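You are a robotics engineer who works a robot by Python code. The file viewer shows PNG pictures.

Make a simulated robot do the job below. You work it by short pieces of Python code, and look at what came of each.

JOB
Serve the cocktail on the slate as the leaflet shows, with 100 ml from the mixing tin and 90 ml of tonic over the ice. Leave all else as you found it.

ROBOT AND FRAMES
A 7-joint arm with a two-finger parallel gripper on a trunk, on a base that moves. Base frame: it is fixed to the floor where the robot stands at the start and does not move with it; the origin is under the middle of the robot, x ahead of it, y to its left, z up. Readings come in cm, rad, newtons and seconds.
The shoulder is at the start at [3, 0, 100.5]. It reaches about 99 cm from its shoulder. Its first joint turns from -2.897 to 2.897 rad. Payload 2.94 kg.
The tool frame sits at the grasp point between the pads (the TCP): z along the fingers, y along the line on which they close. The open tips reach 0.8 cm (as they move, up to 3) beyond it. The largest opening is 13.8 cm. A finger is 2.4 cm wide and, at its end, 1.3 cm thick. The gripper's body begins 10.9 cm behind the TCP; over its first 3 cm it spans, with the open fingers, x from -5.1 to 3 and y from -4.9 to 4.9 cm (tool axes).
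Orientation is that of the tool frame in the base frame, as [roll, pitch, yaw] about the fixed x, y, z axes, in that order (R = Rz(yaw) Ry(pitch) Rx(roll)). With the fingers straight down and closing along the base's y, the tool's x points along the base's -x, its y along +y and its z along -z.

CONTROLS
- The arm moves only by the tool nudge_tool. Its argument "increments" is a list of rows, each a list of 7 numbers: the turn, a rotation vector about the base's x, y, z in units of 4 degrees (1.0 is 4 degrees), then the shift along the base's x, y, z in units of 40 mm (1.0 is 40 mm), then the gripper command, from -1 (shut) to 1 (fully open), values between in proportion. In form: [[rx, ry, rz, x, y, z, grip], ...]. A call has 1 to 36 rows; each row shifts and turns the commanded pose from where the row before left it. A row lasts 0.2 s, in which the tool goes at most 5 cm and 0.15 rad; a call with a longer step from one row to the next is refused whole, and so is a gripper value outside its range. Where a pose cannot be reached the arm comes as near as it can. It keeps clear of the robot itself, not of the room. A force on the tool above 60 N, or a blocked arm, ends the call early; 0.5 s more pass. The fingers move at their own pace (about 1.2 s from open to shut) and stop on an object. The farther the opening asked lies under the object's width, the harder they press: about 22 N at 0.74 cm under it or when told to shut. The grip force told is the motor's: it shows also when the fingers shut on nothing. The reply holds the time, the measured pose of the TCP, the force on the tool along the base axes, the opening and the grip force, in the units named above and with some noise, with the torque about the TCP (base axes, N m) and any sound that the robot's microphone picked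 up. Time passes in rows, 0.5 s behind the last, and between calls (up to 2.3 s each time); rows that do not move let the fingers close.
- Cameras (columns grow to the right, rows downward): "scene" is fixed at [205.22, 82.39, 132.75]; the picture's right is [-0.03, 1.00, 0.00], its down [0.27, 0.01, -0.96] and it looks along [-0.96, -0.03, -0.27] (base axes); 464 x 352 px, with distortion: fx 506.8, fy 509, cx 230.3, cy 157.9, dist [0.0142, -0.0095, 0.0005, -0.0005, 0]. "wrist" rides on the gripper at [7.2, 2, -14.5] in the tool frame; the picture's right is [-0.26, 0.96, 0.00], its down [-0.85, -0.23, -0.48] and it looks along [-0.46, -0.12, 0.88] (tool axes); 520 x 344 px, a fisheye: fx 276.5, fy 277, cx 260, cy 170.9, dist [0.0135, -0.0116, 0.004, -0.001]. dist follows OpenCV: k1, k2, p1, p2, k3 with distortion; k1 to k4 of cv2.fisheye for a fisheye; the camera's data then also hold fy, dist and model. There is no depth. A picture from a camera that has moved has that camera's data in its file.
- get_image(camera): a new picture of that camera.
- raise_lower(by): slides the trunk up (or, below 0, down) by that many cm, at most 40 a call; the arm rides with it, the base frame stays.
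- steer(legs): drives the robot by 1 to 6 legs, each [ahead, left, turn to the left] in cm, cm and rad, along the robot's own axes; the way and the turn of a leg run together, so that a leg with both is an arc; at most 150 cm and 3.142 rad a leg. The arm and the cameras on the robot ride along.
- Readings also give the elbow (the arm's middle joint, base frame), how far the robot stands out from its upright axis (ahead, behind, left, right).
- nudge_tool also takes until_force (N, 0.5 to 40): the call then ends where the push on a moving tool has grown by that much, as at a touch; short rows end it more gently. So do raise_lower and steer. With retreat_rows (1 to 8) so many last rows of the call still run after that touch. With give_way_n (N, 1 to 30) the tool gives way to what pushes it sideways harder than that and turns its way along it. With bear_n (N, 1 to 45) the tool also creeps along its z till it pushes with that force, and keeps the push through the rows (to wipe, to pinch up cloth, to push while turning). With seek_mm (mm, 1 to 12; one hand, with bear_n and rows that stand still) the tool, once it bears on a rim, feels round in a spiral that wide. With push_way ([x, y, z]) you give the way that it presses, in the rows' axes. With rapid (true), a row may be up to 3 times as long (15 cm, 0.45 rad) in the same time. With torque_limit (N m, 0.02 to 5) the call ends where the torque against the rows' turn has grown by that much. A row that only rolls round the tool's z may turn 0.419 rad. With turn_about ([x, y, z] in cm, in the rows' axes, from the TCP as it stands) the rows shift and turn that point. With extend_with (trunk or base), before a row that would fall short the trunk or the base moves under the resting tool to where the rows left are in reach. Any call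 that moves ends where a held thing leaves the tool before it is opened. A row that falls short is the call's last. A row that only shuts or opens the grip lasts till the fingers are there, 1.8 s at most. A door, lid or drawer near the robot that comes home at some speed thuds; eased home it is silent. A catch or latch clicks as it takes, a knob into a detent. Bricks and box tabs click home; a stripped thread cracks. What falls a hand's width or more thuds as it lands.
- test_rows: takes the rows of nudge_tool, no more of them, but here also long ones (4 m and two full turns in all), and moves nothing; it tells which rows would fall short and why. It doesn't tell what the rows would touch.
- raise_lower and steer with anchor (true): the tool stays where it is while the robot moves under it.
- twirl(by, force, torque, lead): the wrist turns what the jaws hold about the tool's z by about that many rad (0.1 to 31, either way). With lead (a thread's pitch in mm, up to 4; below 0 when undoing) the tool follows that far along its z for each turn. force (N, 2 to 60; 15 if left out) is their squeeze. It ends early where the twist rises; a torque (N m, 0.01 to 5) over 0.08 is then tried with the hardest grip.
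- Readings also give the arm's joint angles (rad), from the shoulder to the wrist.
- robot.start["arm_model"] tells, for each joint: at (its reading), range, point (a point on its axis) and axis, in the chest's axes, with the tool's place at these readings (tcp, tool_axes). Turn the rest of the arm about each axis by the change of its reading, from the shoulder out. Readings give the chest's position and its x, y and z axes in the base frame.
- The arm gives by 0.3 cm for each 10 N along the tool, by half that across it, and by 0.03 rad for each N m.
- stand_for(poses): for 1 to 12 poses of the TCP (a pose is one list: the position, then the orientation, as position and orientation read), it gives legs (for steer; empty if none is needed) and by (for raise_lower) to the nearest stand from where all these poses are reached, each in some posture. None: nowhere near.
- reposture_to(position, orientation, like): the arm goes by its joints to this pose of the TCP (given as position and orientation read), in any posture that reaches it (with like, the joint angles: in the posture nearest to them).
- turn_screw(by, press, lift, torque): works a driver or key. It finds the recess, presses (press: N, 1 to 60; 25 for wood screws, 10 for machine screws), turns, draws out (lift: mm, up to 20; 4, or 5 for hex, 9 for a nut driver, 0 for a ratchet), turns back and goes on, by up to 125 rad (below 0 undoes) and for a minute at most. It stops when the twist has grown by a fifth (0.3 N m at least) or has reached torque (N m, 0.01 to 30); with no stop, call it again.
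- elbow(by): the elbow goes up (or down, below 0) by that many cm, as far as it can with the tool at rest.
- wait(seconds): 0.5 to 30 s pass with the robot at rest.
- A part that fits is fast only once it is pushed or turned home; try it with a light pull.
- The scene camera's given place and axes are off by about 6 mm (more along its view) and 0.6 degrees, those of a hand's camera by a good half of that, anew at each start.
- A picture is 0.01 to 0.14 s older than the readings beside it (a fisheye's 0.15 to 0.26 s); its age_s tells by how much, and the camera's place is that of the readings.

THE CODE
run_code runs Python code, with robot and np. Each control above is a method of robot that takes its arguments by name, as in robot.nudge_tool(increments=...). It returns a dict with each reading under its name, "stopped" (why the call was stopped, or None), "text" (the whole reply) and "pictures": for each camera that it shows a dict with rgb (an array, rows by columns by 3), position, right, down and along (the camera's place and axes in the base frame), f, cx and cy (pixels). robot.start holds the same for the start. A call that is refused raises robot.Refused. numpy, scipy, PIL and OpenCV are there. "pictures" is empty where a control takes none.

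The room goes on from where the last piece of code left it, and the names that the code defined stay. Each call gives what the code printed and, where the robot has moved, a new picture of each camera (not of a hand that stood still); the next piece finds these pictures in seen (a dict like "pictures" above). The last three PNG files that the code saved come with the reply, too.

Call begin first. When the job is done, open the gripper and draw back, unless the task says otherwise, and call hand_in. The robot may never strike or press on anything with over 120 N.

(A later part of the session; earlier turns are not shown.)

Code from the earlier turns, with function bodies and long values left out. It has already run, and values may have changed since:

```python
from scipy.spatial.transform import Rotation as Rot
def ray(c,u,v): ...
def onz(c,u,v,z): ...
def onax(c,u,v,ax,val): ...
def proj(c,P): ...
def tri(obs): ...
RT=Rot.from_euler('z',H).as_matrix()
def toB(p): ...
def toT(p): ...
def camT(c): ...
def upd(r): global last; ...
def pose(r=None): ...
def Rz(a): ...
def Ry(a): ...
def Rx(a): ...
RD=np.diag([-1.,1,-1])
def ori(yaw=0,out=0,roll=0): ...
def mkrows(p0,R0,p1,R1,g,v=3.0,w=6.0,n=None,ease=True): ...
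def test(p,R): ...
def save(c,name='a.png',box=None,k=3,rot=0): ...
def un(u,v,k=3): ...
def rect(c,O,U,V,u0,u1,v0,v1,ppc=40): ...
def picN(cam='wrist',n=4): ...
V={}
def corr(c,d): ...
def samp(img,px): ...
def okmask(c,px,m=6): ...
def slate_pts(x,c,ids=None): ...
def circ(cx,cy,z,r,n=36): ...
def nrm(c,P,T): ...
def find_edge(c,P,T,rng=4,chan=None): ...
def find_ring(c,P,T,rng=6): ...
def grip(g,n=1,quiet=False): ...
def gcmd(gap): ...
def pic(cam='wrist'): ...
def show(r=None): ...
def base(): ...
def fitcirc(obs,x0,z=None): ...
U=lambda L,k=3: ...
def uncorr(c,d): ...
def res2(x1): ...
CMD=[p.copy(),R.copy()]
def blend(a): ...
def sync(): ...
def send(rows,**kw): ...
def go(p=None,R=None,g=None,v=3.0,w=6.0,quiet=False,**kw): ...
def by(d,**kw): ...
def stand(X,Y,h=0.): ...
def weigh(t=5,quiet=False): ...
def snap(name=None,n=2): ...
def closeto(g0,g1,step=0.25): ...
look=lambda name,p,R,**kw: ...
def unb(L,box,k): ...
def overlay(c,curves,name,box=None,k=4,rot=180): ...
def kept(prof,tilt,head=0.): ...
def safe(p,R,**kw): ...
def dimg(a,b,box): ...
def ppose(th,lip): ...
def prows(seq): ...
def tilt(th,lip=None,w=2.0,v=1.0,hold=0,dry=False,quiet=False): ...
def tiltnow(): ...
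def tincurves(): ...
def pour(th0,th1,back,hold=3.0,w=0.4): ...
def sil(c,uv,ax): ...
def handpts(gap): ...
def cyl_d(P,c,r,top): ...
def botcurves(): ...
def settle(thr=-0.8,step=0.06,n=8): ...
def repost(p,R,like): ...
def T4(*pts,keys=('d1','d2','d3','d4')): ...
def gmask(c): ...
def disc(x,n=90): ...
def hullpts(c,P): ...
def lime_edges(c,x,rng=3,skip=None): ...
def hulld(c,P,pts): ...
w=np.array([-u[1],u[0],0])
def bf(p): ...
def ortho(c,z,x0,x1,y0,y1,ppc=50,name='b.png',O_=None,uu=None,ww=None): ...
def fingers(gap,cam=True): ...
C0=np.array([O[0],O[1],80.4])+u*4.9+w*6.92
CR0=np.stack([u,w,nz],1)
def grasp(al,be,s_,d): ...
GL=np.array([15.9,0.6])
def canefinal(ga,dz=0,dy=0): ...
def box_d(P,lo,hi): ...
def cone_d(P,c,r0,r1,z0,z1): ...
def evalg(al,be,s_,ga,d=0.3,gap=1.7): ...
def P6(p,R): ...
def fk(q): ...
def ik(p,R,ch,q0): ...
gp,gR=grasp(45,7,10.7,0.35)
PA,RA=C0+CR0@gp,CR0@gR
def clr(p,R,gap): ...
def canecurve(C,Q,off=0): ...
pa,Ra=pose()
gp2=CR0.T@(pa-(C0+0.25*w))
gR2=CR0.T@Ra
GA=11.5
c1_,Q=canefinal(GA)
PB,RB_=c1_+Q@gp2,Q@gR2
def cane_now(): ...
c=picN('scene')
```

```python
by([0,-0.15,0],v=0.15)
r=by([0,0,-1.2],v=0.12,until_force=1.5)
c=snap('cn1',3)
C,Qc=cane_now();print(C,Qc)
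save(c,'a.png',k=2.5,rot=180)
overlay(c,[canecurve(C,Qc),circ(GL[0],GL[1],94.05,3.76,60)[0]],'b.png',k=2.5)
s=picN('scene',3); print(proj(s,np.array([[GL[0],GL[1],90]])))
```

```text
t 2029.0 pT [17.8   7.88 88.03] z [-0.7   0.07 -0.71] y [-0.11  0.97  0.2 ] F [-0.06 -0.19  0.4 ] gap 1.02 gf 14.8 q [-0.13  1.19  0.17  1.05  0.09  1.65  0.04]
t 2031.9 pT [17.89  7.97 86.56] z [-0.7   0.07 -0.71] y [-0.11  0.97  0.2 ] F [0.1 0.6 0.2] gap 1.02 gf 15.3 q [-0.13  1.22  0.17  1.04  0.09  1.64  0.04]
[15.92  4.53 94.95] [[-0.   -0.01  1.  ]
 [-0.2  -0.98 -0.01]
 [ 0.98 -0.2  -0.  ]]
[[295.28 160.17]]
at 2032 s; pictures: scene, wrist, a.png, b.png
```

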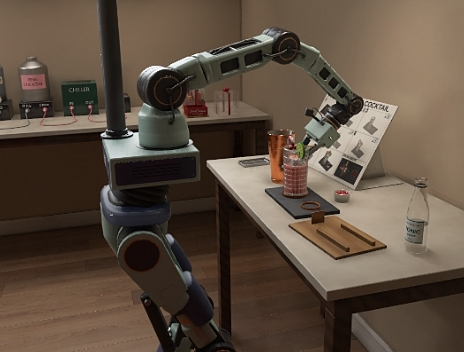

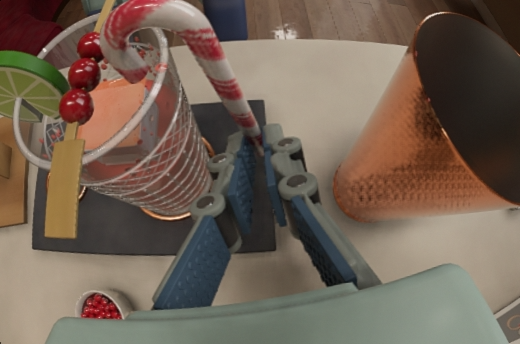

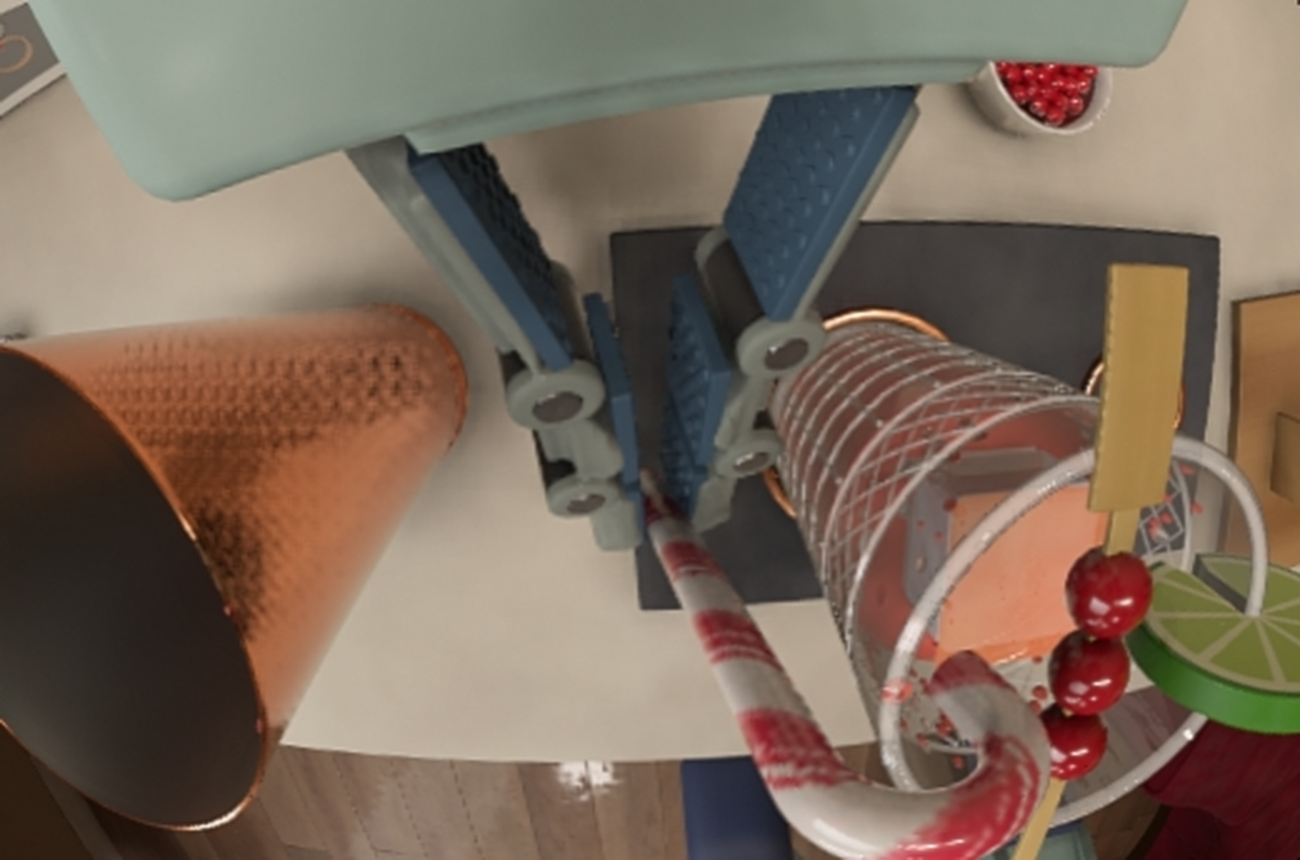

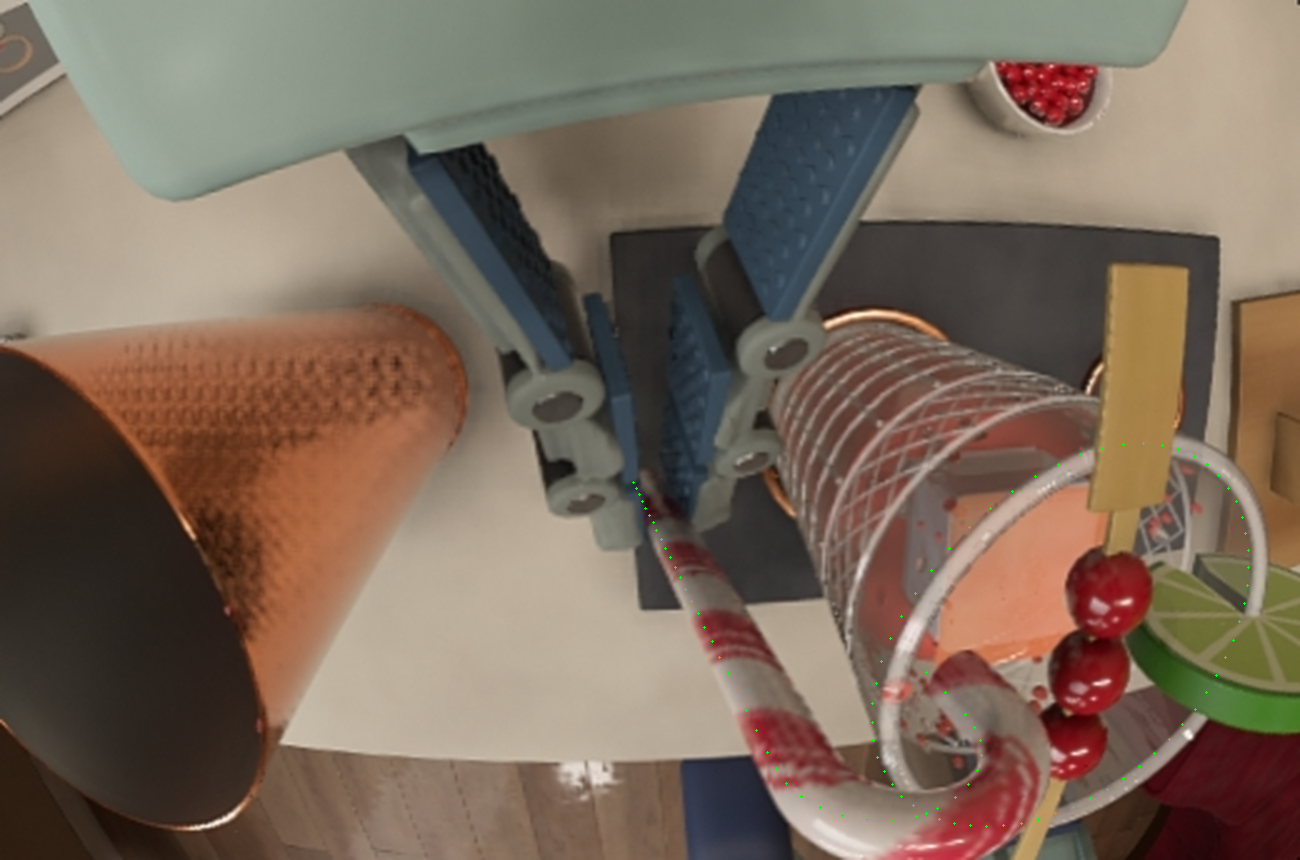

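```python
r=by([0,-0.08,-1.2],v=0.12,until_force=1.5)
if not r['stopped']:
    r=by([0,0,-1.1],v=0.06,until_force=1.2)
c=snap('cn2',3)
show()
C,Qc=cane_now();print(C,Qc,CMD[0])
save(c,'a.png',k=2.5,rot=180)
overlay(c,[canecurve(C,Qc),circ(GL[0],GL[1],94.05,3.76,60)[0]],'b.png',k=2.5)
```

```text
t 2035.2 pT [17.85  7.8  85.57] z [-0.7   0.07 -0.71] y [-0.11  0.97  0.2 ] F [ 0.44 -0.89 -0.8 ] gap 1.02 gf 15.2 q [-0.13  1.24  0.17  1.03  0.09  1.62  0.04]
t 2038.8 pT [17.84  7.99 84.75] z [-0.7   0.07 -0.71] y [-0.11  0.97  0.2 ] F [ 0.16 -0.16 -1.1 ] gap 1.02 gf 15.0 q [-0.14  1.26  0.17  1.01  0.08  1.62  0.04]
   >> stopped in row 16: the force on the tool changed by as much as was asked; the commanded pose now lies on the row's line, as far along as the tool got
t 2039.3 pT [17.7   7.8  84.73] z [-0.7   0.07 -0.71] y [-0.1   0.97  0.2 ] F [0.29 0.22 0.4 ] gap 1.02 gf 15.0 q [-0.13  1.25  0.17  1.02  0.08  1.62  0.03]
   >> mean force: [-0.09, -0.16, 0.64]
[15.73  4.34 93.11] [[-0.   -0.01  1.  ]
 [-0.2  -0.98 -0.01]
 [ 0.98 -0.2  -0.  ]] [17.84  7.99 84.75]
at 2039 s; pictures: scene, wrist, a.png, b.png
```

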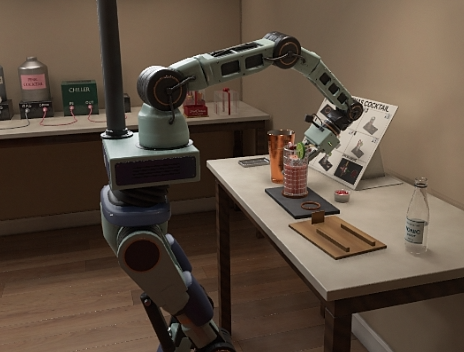

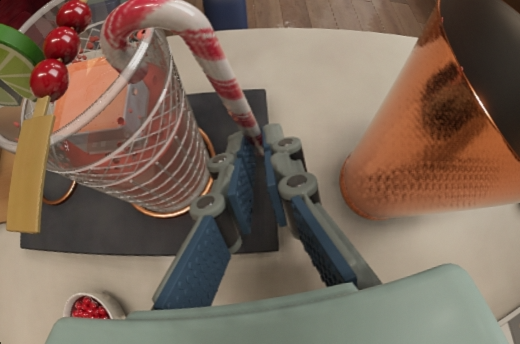

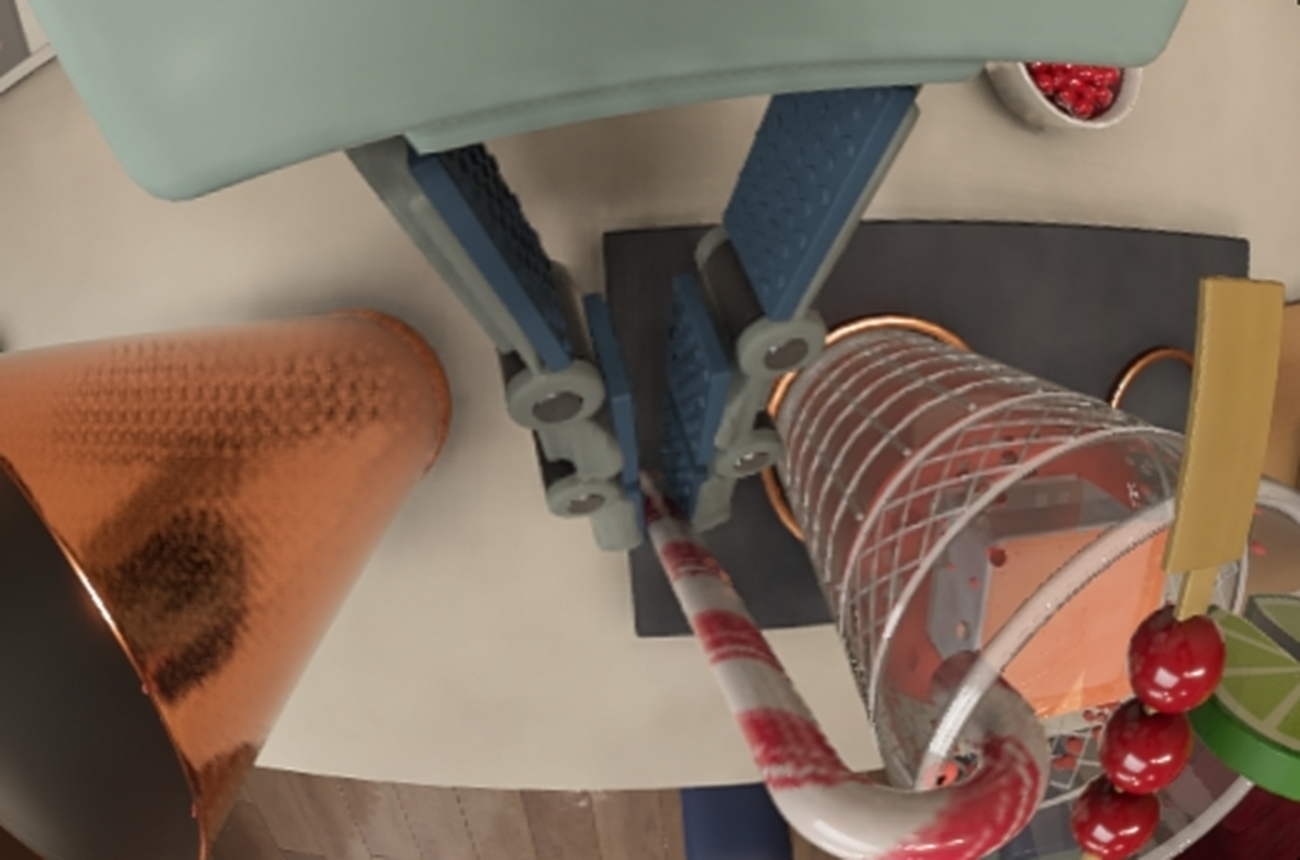

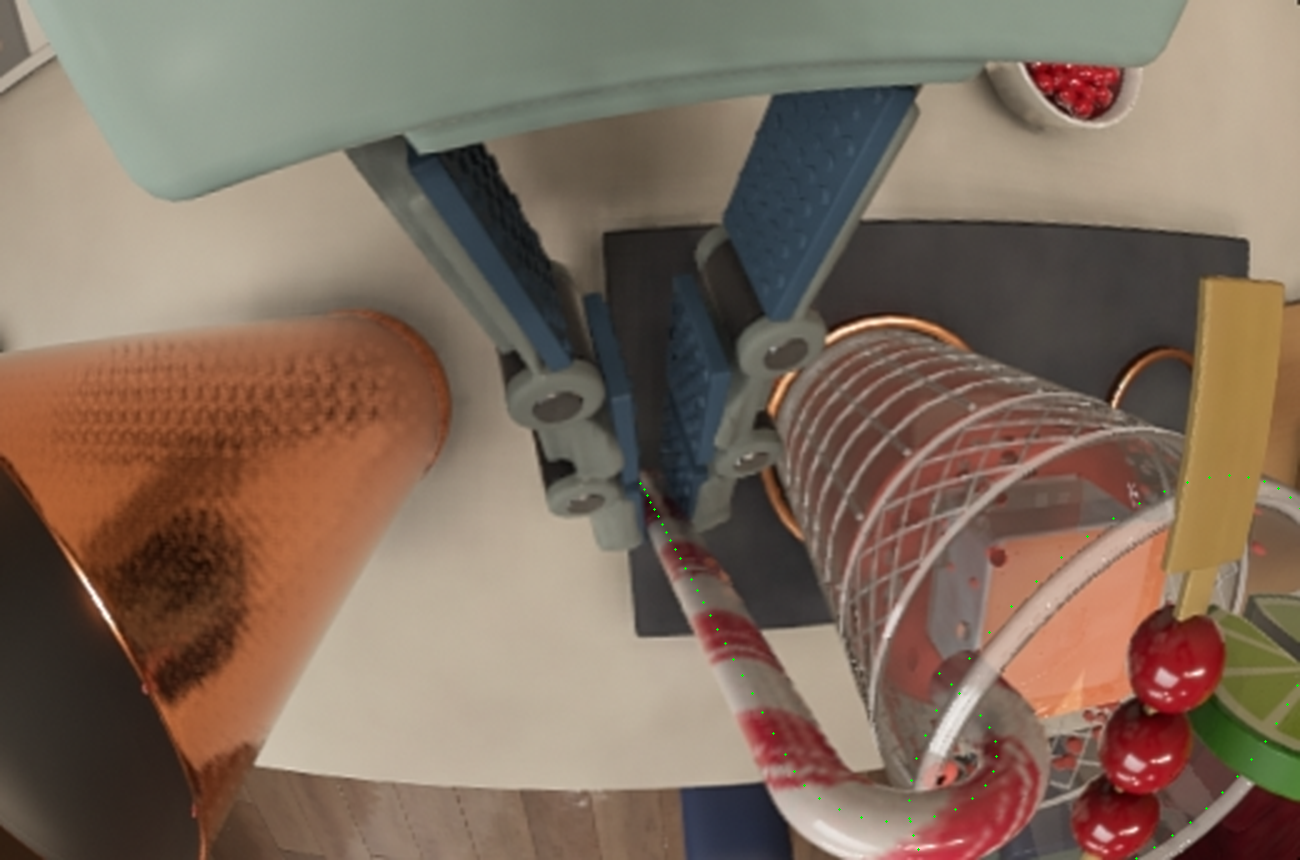

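```python
grip(gcmd(1.6),2)
c=snap('cn3',3)
show()
save(c,'a.png',k=2.5,rot=180)
p0=CMD[0].copy();R0=CMD[1]
for s in (0,1,1.5,2,2.2):
    print(s,clr(p0-Q[:,0]*s+np.array([0.28*s,0,0]),R0,1.6))
```

```text
t 2040.0 pT [17.8   7.78 84.83] z [-0.7   0.07 -0.71] y [-0.1   0.97  0.2 ] F [-0.25  0.51  0.5 ] gap 1.61 gf 0.1 q [-0.13  1.25  0.17  1.02  0.08  1.62  0.03]
   >> mean force: [0.01, 0.42, 0.29]
t 2040.6 pT [17.79  7.79 84.83] z [-0.7   0.07 -0.71] y [-0.1   0.97  0.2 ] F [-0.12  0.57 -0.1 ] gap 1.61 gf 0.0 q [-0.13  1.25  0.17  1.02  0.08  1.62  0.03]
   >> mean force: [-0.42, -0.21, -0.11]
0 {'glass': 0.72, 'pick': 1.6, 'lime': 6.9, 'tin': 2.94, 'leaf': 3.9, 'slate': 2.43}
1 {'glass': 1.04, 'pick': 2.1, 'lime': 7.68, 'tin': 2.86, 'leaf': 3.17, 'slate': 1.45}
1.5 {'glass': 1.2, 'pick': 2.47, 'lime': 7.64, 'tin': 2.82, 'leaf': 2.81, 'slate': 0.96}
2 {'glass': 1.37, 'pick': 2.89, 'lime': 7.62, 'tin': 2.79, 'leaf': 2.45, 'slate': 0.47}
2.2 {'glass': 1.44, 'pick': 3.06, 'lime': 7.62, 'tin': 2.78, 'leaf': 2.31, 'slate': 0.27}
at 2041 s; pictures: scene, wrist, a.png
```

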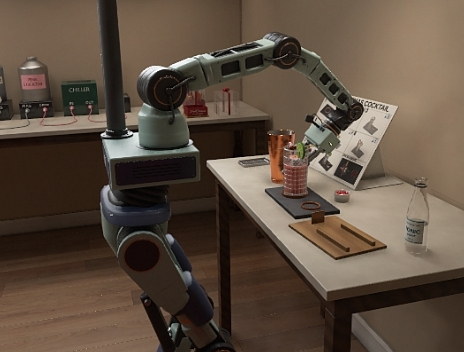

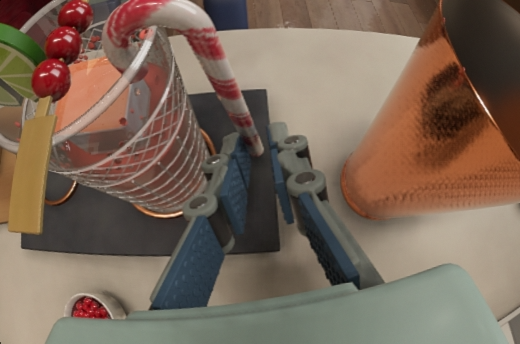

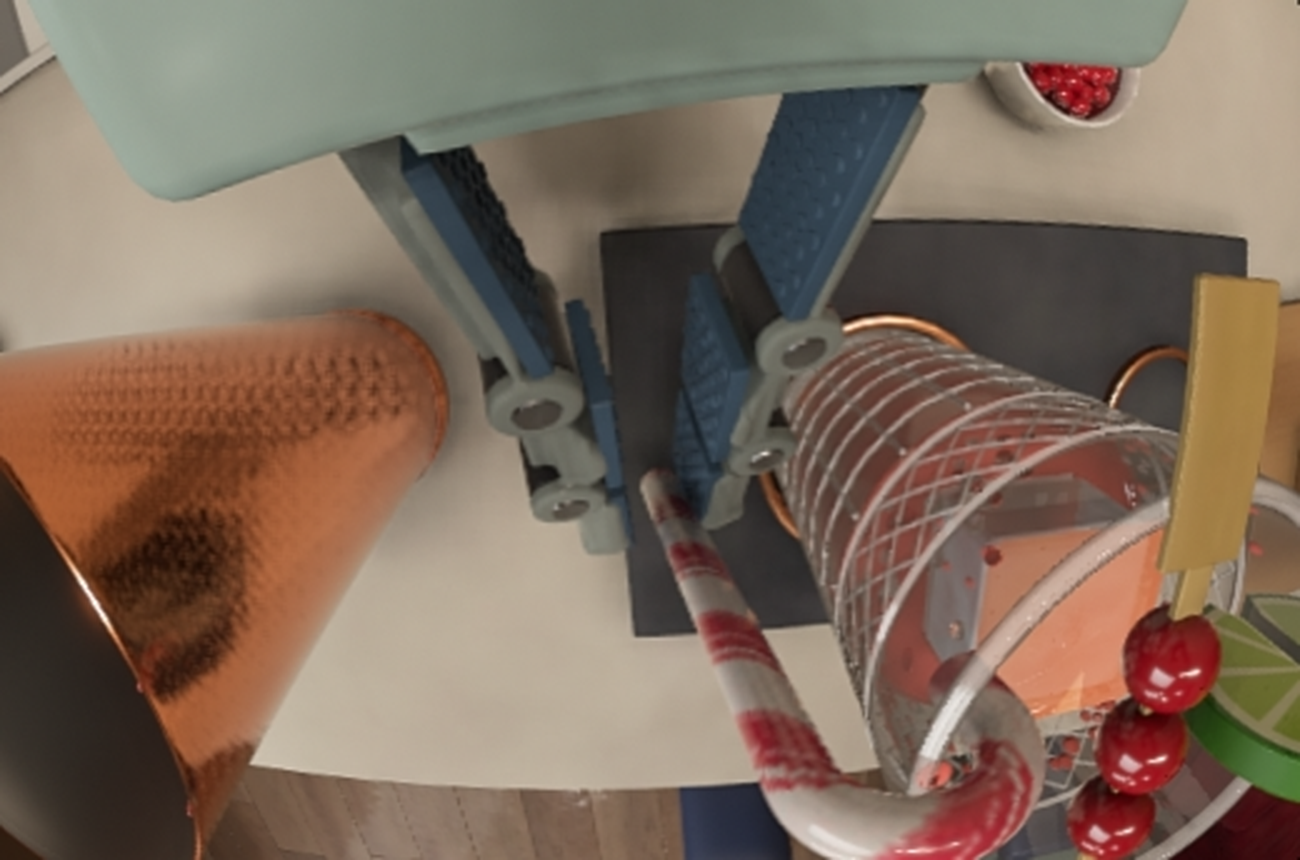

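```python
r=go(p0-Q[:,0]*1.9+np.array([0.6,0,0]),R0,v=0.2,until_force=2.5)
c=snap('cn4',3)
show()
save(c,'a.png',k=2.5,rot=180)
```

```text
t 2043.3 pT [18.47  8.33 82.91] z [-0.7   0.07 -0.71] y [-0.1   0.97  0.2 ] F [ 0.12 -0.89 -0.3 ] gap 1.61 gf 0.1 q [-0.15  1.32  0.17  0.93  0.08  1.64  0.04]
t 2043.9 pT [18.48  8.33 82.92] z [-0.7   0.07 -0.71] y [-0.1   0.97  0.2 ] F [-0.19 -0.25 -0.4 ] gap 1.61 gf 0.2 q [-0.15  1.32  0.17  0.94  0.08  1.64  0.04]
   >> mean force: [0.07, 0.39, 0.2]
at 2044 s; pictures: scene, wrist, a.png
```

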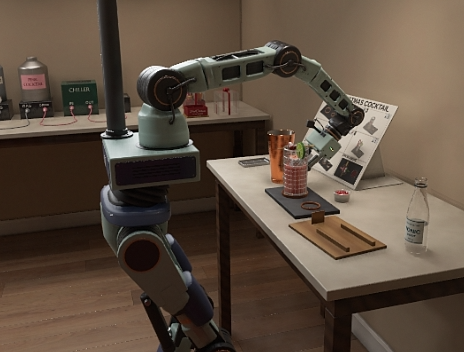

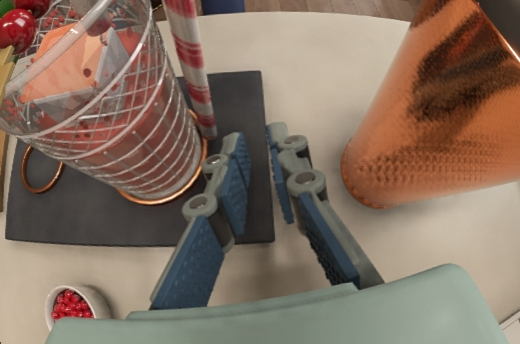

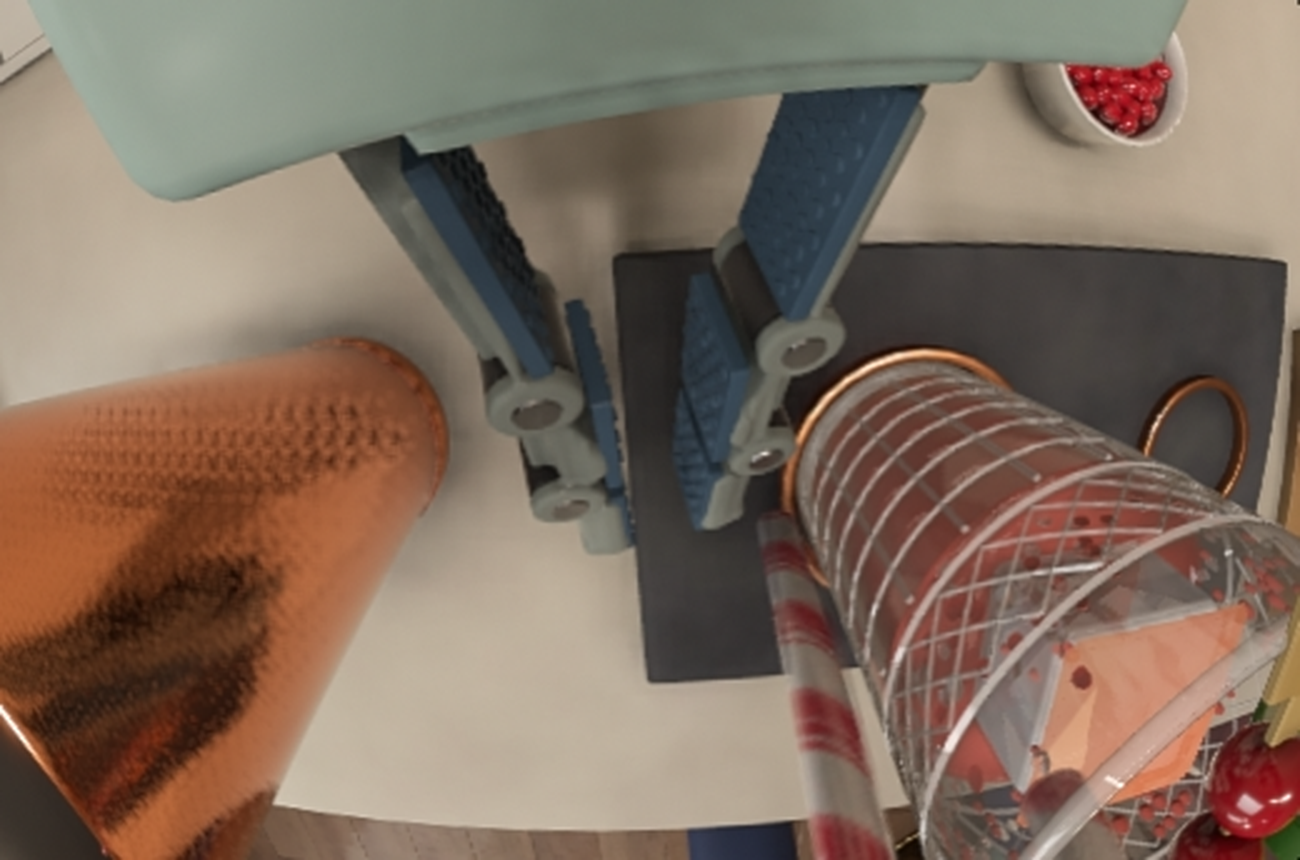

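```python
p1=CMD[0].copy()
def clr2(p,R,gap):
    d=clr(p,R,gap);P=p+fingers(gap)@R.T
    d['cane']=round(float(box_d(P,[15.2,2.2,81],[16.6,6.5,95.3])),2);return d
for d in ([0,0,0],[1.5,0.4,1.5],[3,0.6,3.5],[3.5,0.6,7],[4.5,0.6,11],[5,0.6,16],[5,0.6,22]):
    print(d,clr2(p1+d,R0,1.6))
```

```text
[0, 0, 0] {'glass': 1.37, 'pick': 2.86, 'lime': 7.66, 'tin': 2.81, 'leaf': 2.46, 'slate': 0.57, 'cane': 0.0}
[1.5, 0.4, 1.5] {'glass': 2.5, 'pick': 3.77, 'lime': 8.91, 'tin': 2.62, 'leaf': 1.83, 'slate': 2.07, 'cane': 0.59}
[3, 0.6, 3.5] {'glass': 3.15, 'pick': 5.02, 'lime': 8.89, 'tin': 2.64, 'leaf': 1.46, 'slate': 4.07, 'cane': 2.1}
[3.5, 0.6, 7] {'glass': 3.28, 'pick': 3.99, 'lime': 8.09, 'tin': 2.52, 'leaf': 2.68, 'slate': 7.57, 'cane': 2.6}
[4.5, 0.6, 11] {'glass': 3.69, 'pick': 3.79, 'lime': 8.14, 'tin': 2.63, 'leaf': 3.7, 'slate': 11.57, 'cane': 3.59}
[5, 0.6, 16] {'glass': 5.02, 'pick': 5.43, 'lime': 8.4, 'tin': 2.94, 'leaf': 5.63, 'slate': 16.57, 'cane': 4.51}
[5, 0.6, 22] {'glass': 9.23, 'pick': 8.61, 'lime': 10.55, 'tin': 7.49, 'leaf': 8.48, 'slate': 22.57, 'cane': 8.57}
at 2044 s; pictures: none, as the robot has not moved
```

```python
for d,v in (([1.3,0.4,0.9],0.3),([2.6,0.6,3.5],0.5),([3.5,0.6,7],0.8),([4.5,0.6,11],1.0),([5,0.6,16],1.2),([5,0.6,22],1.5)):
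    r=go(p1+d,R0,v=v,until_force=4,quiet=True)
    if r['stopped']: break
    if d[2]==7: c7=snap('cn5',3)
c=snap('cn6',3);show()
save(c7,'a.png',k=2.5,rot=180);save(c,'b.png',k=2.5,rot=180)
s=picN('scene',4);save(s,'c.png',box=(255,115,365,225),k=8)
```

```text
t 2055.1 pT [23.38  8.74 98.09] z [-0.69  0.08 -0.72] y [-0.1   0.97  0.2 ] F [0.35 1.36 0.7 ] gap 1.61 gf 0.1 q [-0.13  1.25  0.27  0.63  0.04  1.99  0.13]
   >> out of reach, approached as far as the arm can: row 6 (row 6: joint 6 at its end (1 is at the shoulder); short by 0.5 cm and 0.017 rad)
Traceback (most recent call last):
  File "code92", line 2, in <module>
    r=go(p1+d,R0,v=v,until_force=4,quiet=True)
  File "code22", line 26, in go
    if 'out of reach' in r['text'] or (r['stopped'] and 'until_force' not in kw): raise RuntimeError('move ended early')
                                                                                  ^^^^^^^^^^^^^^^^^^^^^^^^^^^^^^^^^^^^^^
RuntimeError: move ended early
at 2055 s; pictures: scene, wrist
```

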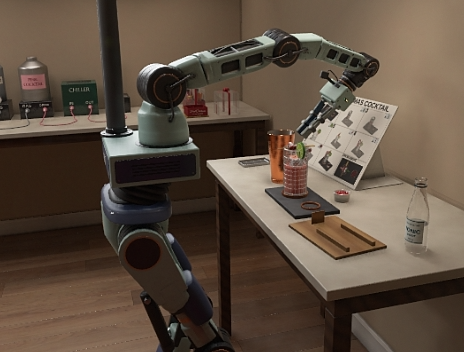

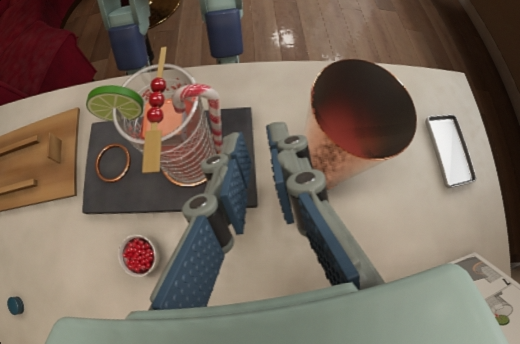

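```python
sync()
pa,Ra=CMD[0].copy(),CMD[1].copy()
Rn=ori(180,0)
print(Rn, Ra)
from scipy.spatial.transform import Slerp
def pathclr(pa,Ra,pb,Rb,gap,f=None,n=6):
    sl=Slerp([0,1],Rot.from_matrix([Ra,Rb]))
    for t in np.linspace(0,1,n): print(round(t,2),(f or clr2)(pa+(pb-pa)*t,sl(t).as_matrix(),gap))
pb=np.array([24,6,106.])
Rb=Ry(0)@Rz(180)@Ry(-15)@RD
print(Rb)
pathclr(pa,Ra,pb,Rb,1.6)
print(test(pb,Rb)['text'])
save(c7,'a.png',k=2.5,rot=180)
c=snap('cn6',3);save(c,'b.png',box=(60,30,280,290),k=4,rot=180)
s=picN('scene',4);save(s,'c.png',box=(255,115,365,225),k=8)
```

```text
[[ 1. -0.  0.]
 [-0. -1.  0.]
 [ 0.  0. -1.]] [[-0.71 -0.1  -0.69]
 [-0.21  0.97  0.08]
 [ 0.67  0.2  -0.72]]
[[ 0.97 -0.   -0.26]
 [-0.   -1.    0.  ]
 [-0.26  0.   -0.97]]
0.0 {'glass': 4.4, 'pick': 5.02, 'lime': 8.22, 'tin': 2.91, 'leaf': 5.71, 'slate': 15.73, 'cane': 4.15}
0.2 {'glass': 5.07, 'pick': 4.4, 'lime': 8.27, 'tin': 4.05, 'leaf': 7.25, 'slate': 16.94, 'cane': 5.09}
0.4 {'glass': 6.43, 'pick': 4.97, 'lime': 8.46, 'tin': 6.28, 'leaf': 11.52, 'slate': 18.45, 'cane': 6.01}
0.6 {'glass': 7.57, 'pick': 6.36, 'lime': 8.26, 'tin': 7.22, 'leaf': 17.21, 'slate': 20.22, 'cane': 6.99}
0.8 {'glass': 8.7, 'pick': 7.31, 'lime': 9.07, 'tin': 8.2, 'leaf': 17.66, 'slate': 21.8, 'cane': 8.34}
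1.0 {'glass': 9.81, 'pick': 8.42, 'lime': 9.69, 'tin': 9.9, 'leaf': 17.49, 'slate': 23.83, 'cane': 9.77}
every row is in reach
at 2056 s; pictures: scene, wrist, a.png, b.png, c.png
```

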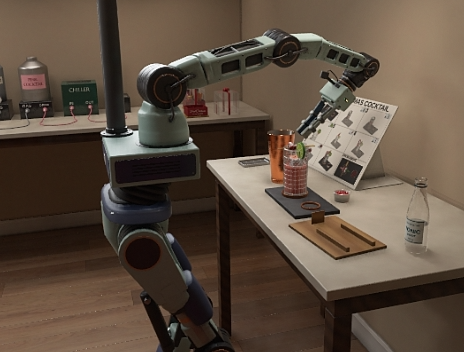

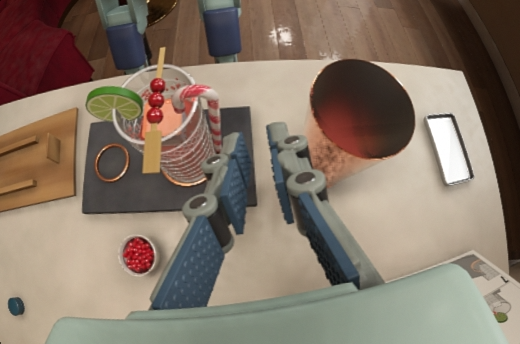

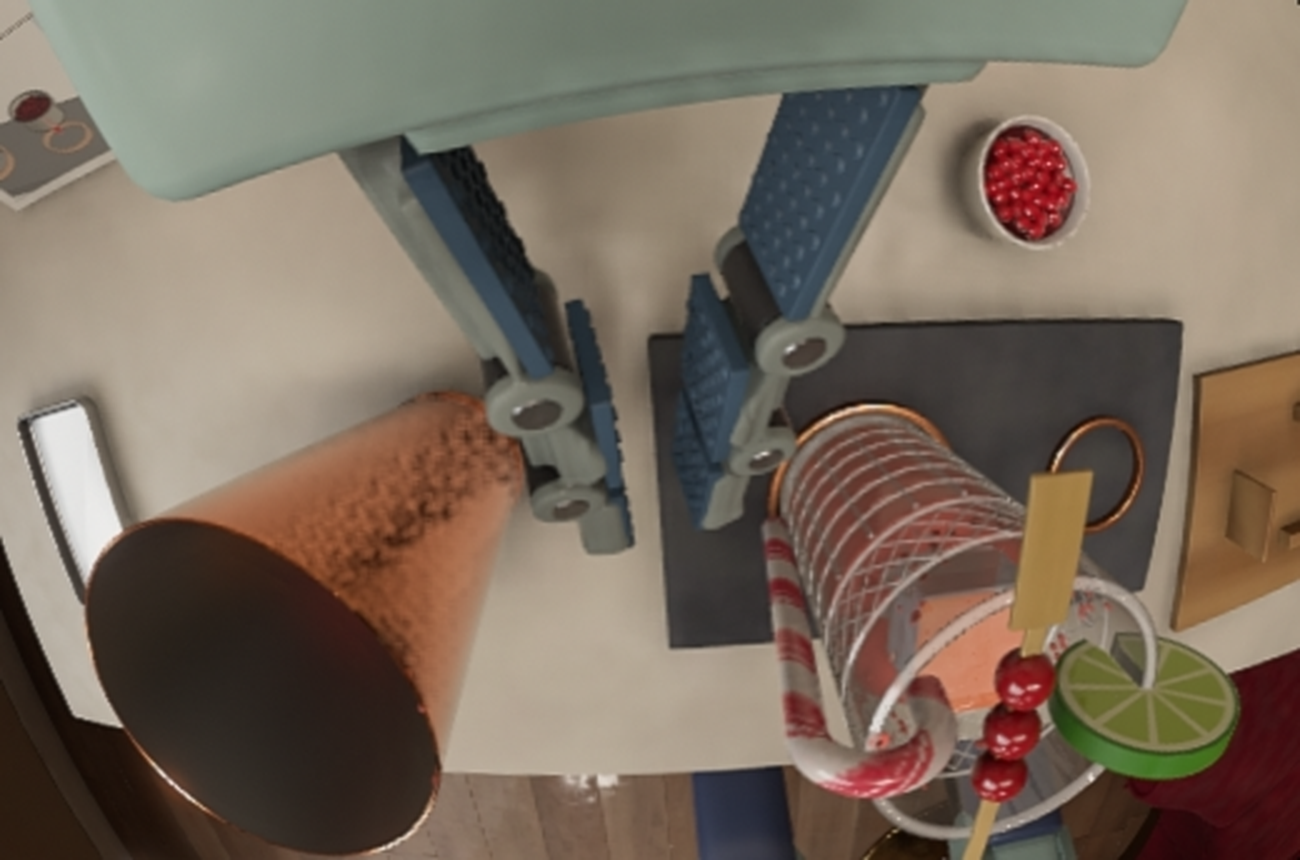

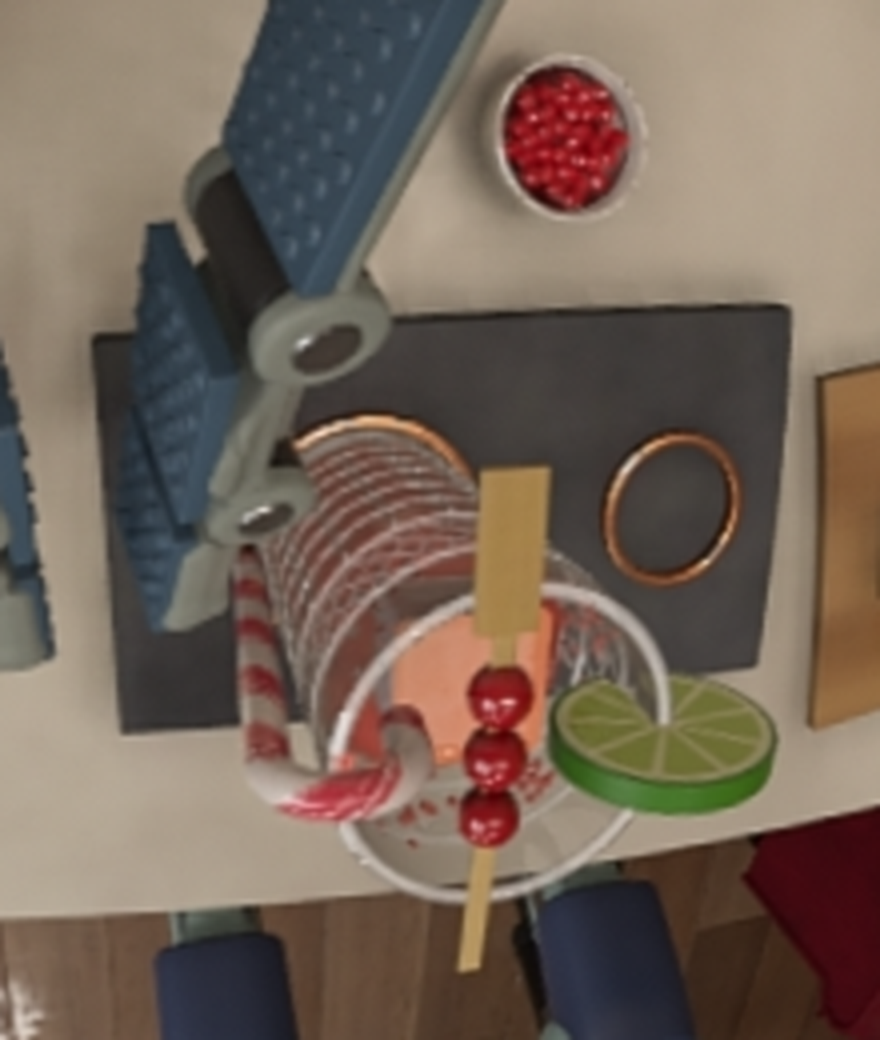

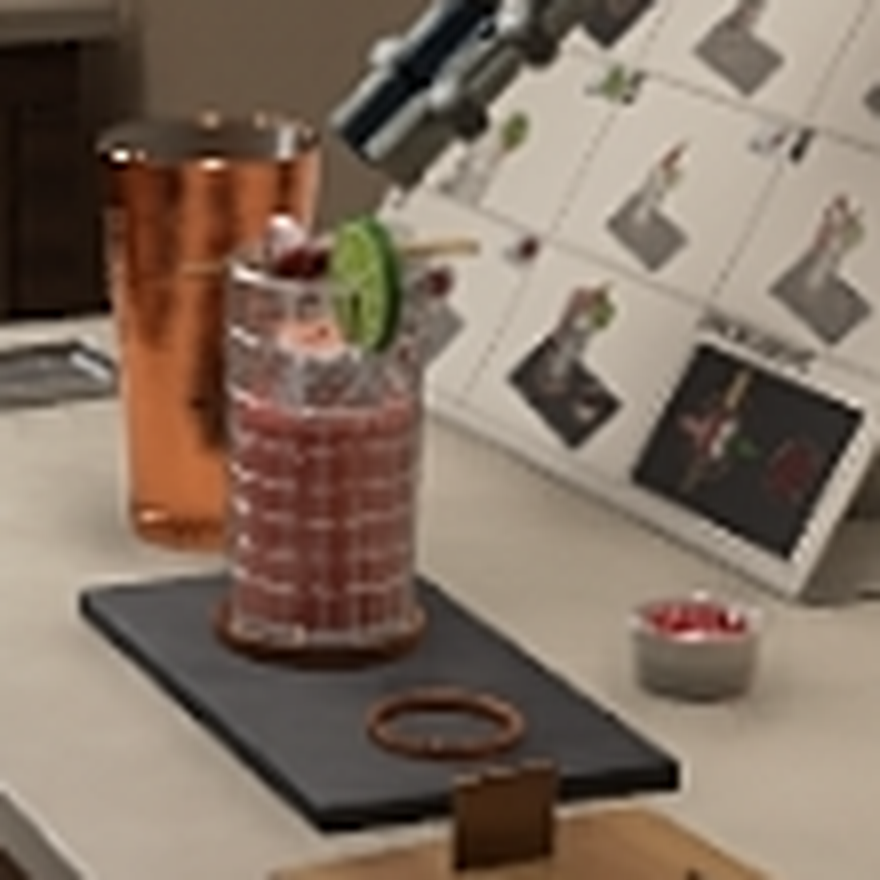

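```python
Rb=ori(0,-15);pb=np.array([24,5,107.])
pathclr(pa,Ra,pb,Rb,1.6)
print(test(pb,Rb)['text'])
RW=ori(90,15)
pc=np.array([27,-10,105.])
pathclr(pb,Rb,pc,RW,1.6)
BW=np.array([28.1,-6.8]);RG=np.array([15.7,-10.95])
for c_,z in ((BW,78.0),(RG,78.92)):
    tip=np.array([*c_,z+1.3]);p=tip-RW[:,2]*2.9
    for gap in (4.4,6): print(p,gap,clr2(p,RW,gap))
print(robot.stand_for(poses=[list(toB(np.array([*c_,82.5])))+list(Rot.from_matrix(RT@RW).as_euler('xyz')) for c_ in (BW,RG)])['text'])
```

```text
0.0 {'glass': 4.4, 'pick': 5.02, 'lime': 8.22, 'tin': 2.91, 'leaf': 5.71, 'slate': 15.73, 'cane': 4.15}
0.2 {'glass': 5.11, 'pick': 4.78, 'lime': 7.83, 'tin': 4.2, 'leaf': 9.98, 'slate': 17.49, 'cane': 5.01}
0.4 {'glass': 6.21, 'pick': 5.02, 'lime': 7.81, 'tin': 5.82, 'leaf': 14.27, 'slate': 19.27, 'cane': 6.2}
0.6 {'glass': 7.53, 'pick': 6.0, 'lime': 8.21, 'tin': 7.6, 'leaf': 18.12, 'slate': 21.09, 'cane': 7.57}
0.8 {'glass': 9.05, 'pick': 7.46, 'lime': 8.97, 'tin': 9.45, 'leaf': 20.24, 'slate': 22.95, 'cane': 9.05}
1.0 {'glass': 10.66, 'pick': 9.19, 'lime': 10.03, 'tin': 11.26, 'leaf': 22.08, 'slate': 24.83, 'cane': 10.61}
every row is in reach
0.0 {'glass': 10.66, 'pick': 9.19, 'lime': 10.03, 'tin': 11.26, 'leaf': 22.08, 'slate': 24.83, 'cane': 10.61}
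0.2 {'glass': 10.26, 'pick': 8.92, 'lime': 9.8, 'tin': 13.07, 'leaf': 21.6, 'slate': 24.35, 'cane': 10.38}
0.4 {'glass': 9.84, 'pick': 8.61, 'lime': 9.18, 'tin': 15.1, 'leaf': 20.44, 'slate': 23.98, 'cane': 10.41}
0.6 {'glass': 9.93, 'pick': 8.73, 'lime': 9.2, 'tin': 17.47, 'leaf': 19.56, 'slate': 23.58, 'cane': 11.6}
0.8 {'glass': 10.8, 'pick': 9.64, 'lime': 9.49, 'tin': 20.16, 'leaf': 18.99, 'slate': 23.15, 'cane': 13.03}
1.0 {'glass': 11.94, 'pick': 11.51, 'lime': 10.43, 'tin': 23.13, 'leaf': 18.53, 'slate': 22.83, 'cane': 14.97}
[28.1  -7.55 82.1 ] 4.4 {'glass': 6.86, 'pick': 6.48, 'lime': 6.89, 'tin': 19.72, 'leaf': 5.35, 'slate': -0.07, 'cane': 11.16}
[28.1  -7.55 82.1 ] 6 {'glass': 6.29, 'pick': 6.48, 'lime': 6.89, 'tin': 19.72, 'leaf': 4.64, 'slate': -0.07, 'cane': 10.67}
[ 15.7  -11.7   83.02] 4.4 {'glass': 6.2, 'pick': 9.73, 'lime': 3.63, 'tin': 22.61, 'leaf': 16.87, 'slate': 0.85, 'cane': 11.63}
[ 15.7  -11.7   83.02] 6 {'glass': 6.2, 'pick': 9.73, 'lime': 3.63, 'tin': 22.61, 'leaf': 16.16, 'slate': 0.85, 'cane': 11.63}
legs: []
by: 0.0
at 2056 s; pictures: scene, wrist
```

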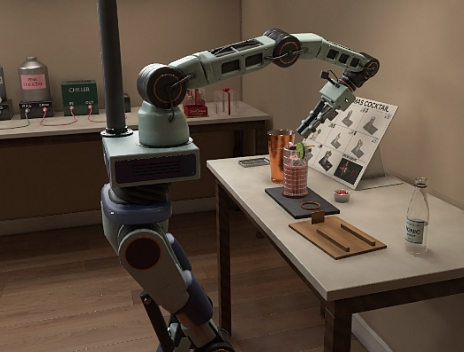

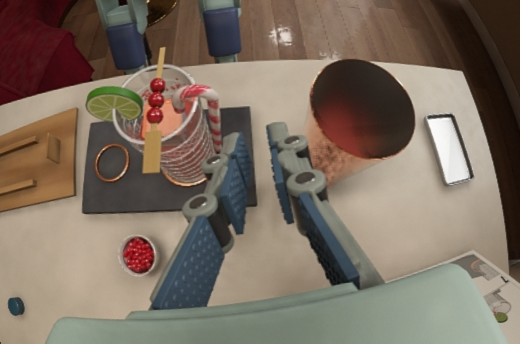

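```python
RW=ori(90,10)
safe(pb,Rb,v=1.5,w=5)
safe(pc,RW,v=2,w=6)
grip(gcmd(7),2)
c1=snap('bw1',3)
p=np.array([28.1,-9.0,91.]);print(clr2(p,RW,7))
safe(p,RW,v=1.5,until_force=5)
c2=snap('bw2',3)
save(c1,'a.png',k=2.5,rot=180);save(c2,'b.png',k=2.5,rot=180)
print(proj(c2,np.array([[28.1,-6.8,80.6]])))
```

```text
t 2057.7 pT [ 24.04   5.2  107.12] z [-0.26  0.   -0.97] y [-0.  1.  0.] F [0.82 0.57 0.1 ] gap 1.61 gf 0.0 q [-0.11  0.65  0.19  1.3  -0.04  1.45  0.28]
t 2061.8 pT [ 27.04  -9.96 105.03] z [-0.    0.17 -0.98] y [-1.  0.  0.] F [ 0.41 -0.35 -0.3 ] gap 1.61 gf 0.0 q [ 0.5   0.58  0.53  1.55 -0.12  1.09 -1.56]
t 2062.9 pT [ 27.04  -9.91 105.02] z [-0.    0.17 -0.98] y [-1. -0.  0.] F [ 0.03  0.09 -0.3 ] gap 7.02 gf 0.1 q [ 0.5   0.58  0.53  1.55 -0.12  1.09 -1.56]
   >> mean force: [-0.05, -0.27, -0.1]
{'glass': 6.78, 'pick': 8.36, 'lime': 6.26, 'tin': 21.3, 'leaf': 8.53, 'slate': 8.88, 'cane': 11.57}
t 2069.4 pT [28.17 -8.96 90.93] z [-0.    0.17 -0.98] y [-1. -0.  0.] F [-0.25  0.19  0.6 ] gap 7.02 gf 0.0 q [ 0.42  0.81  0.45  1.6  -0.21  0.81 -1.52]
[[262.25 116.93]]
at 2070 s; pictures: scene, wrist, a.png, b.png
```

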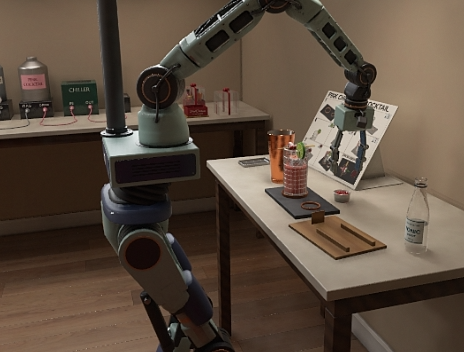

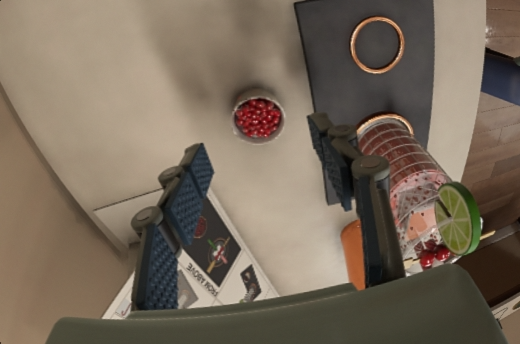

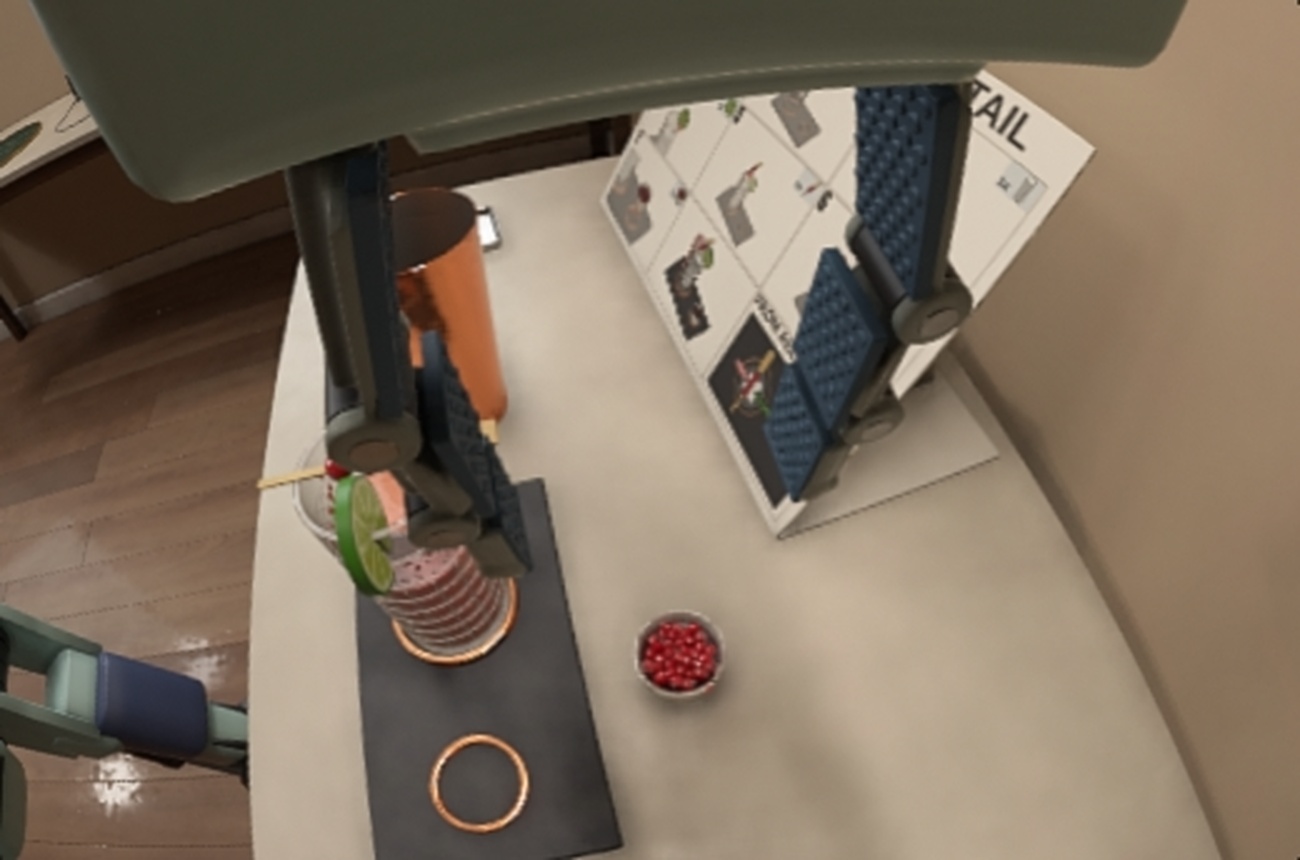

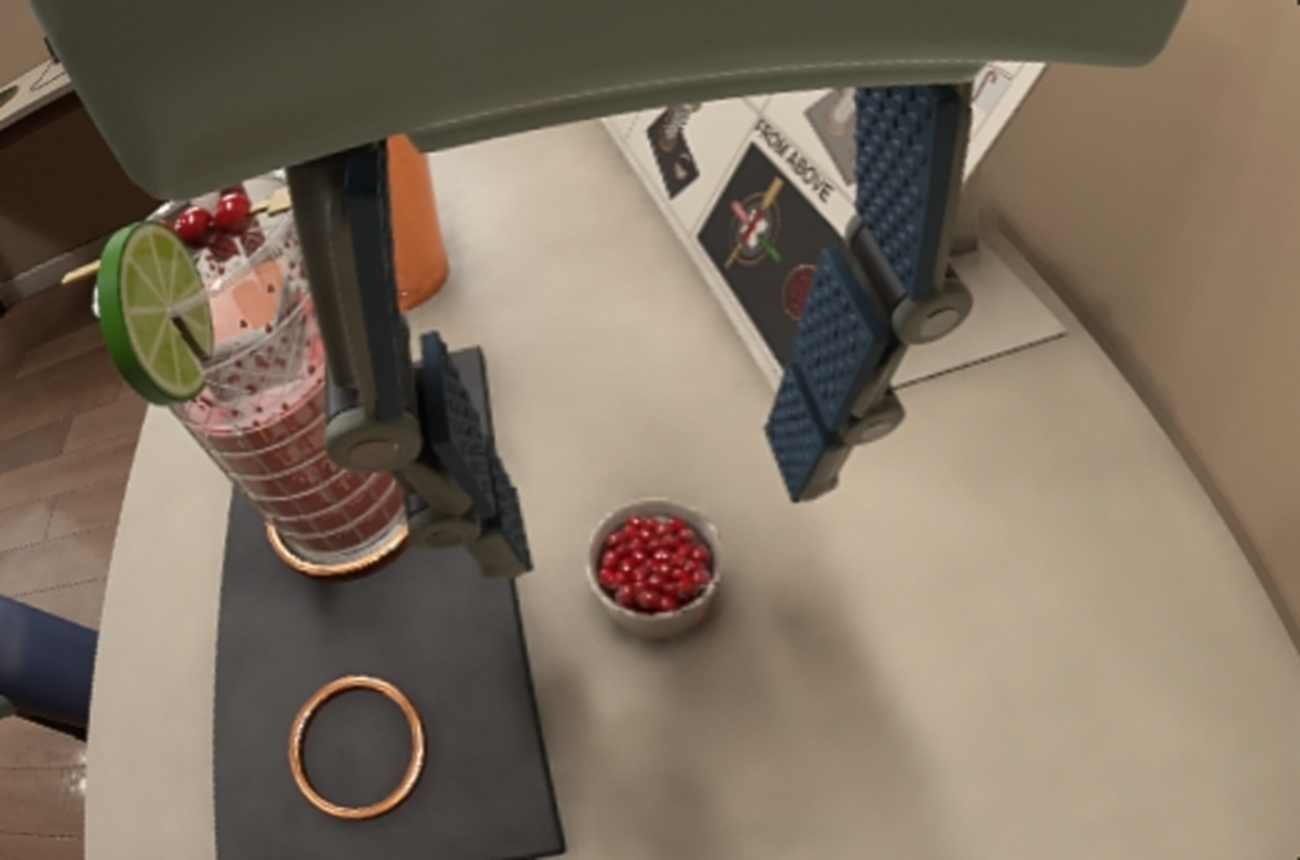

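```python
b2=(222,77,294,149);save(c2,'a.png',box=b2,k=12,rot=180)
b3=(103,218,175,290);save(V['cn6'],'b.png',box=b3,k=12,rot=180)
b4=(341,9,413,81);save(c2,'c.png',box=b4,k=12,rot=180)
```

```text
at 2070 s; pictures: a.png, b.png, c.png
```

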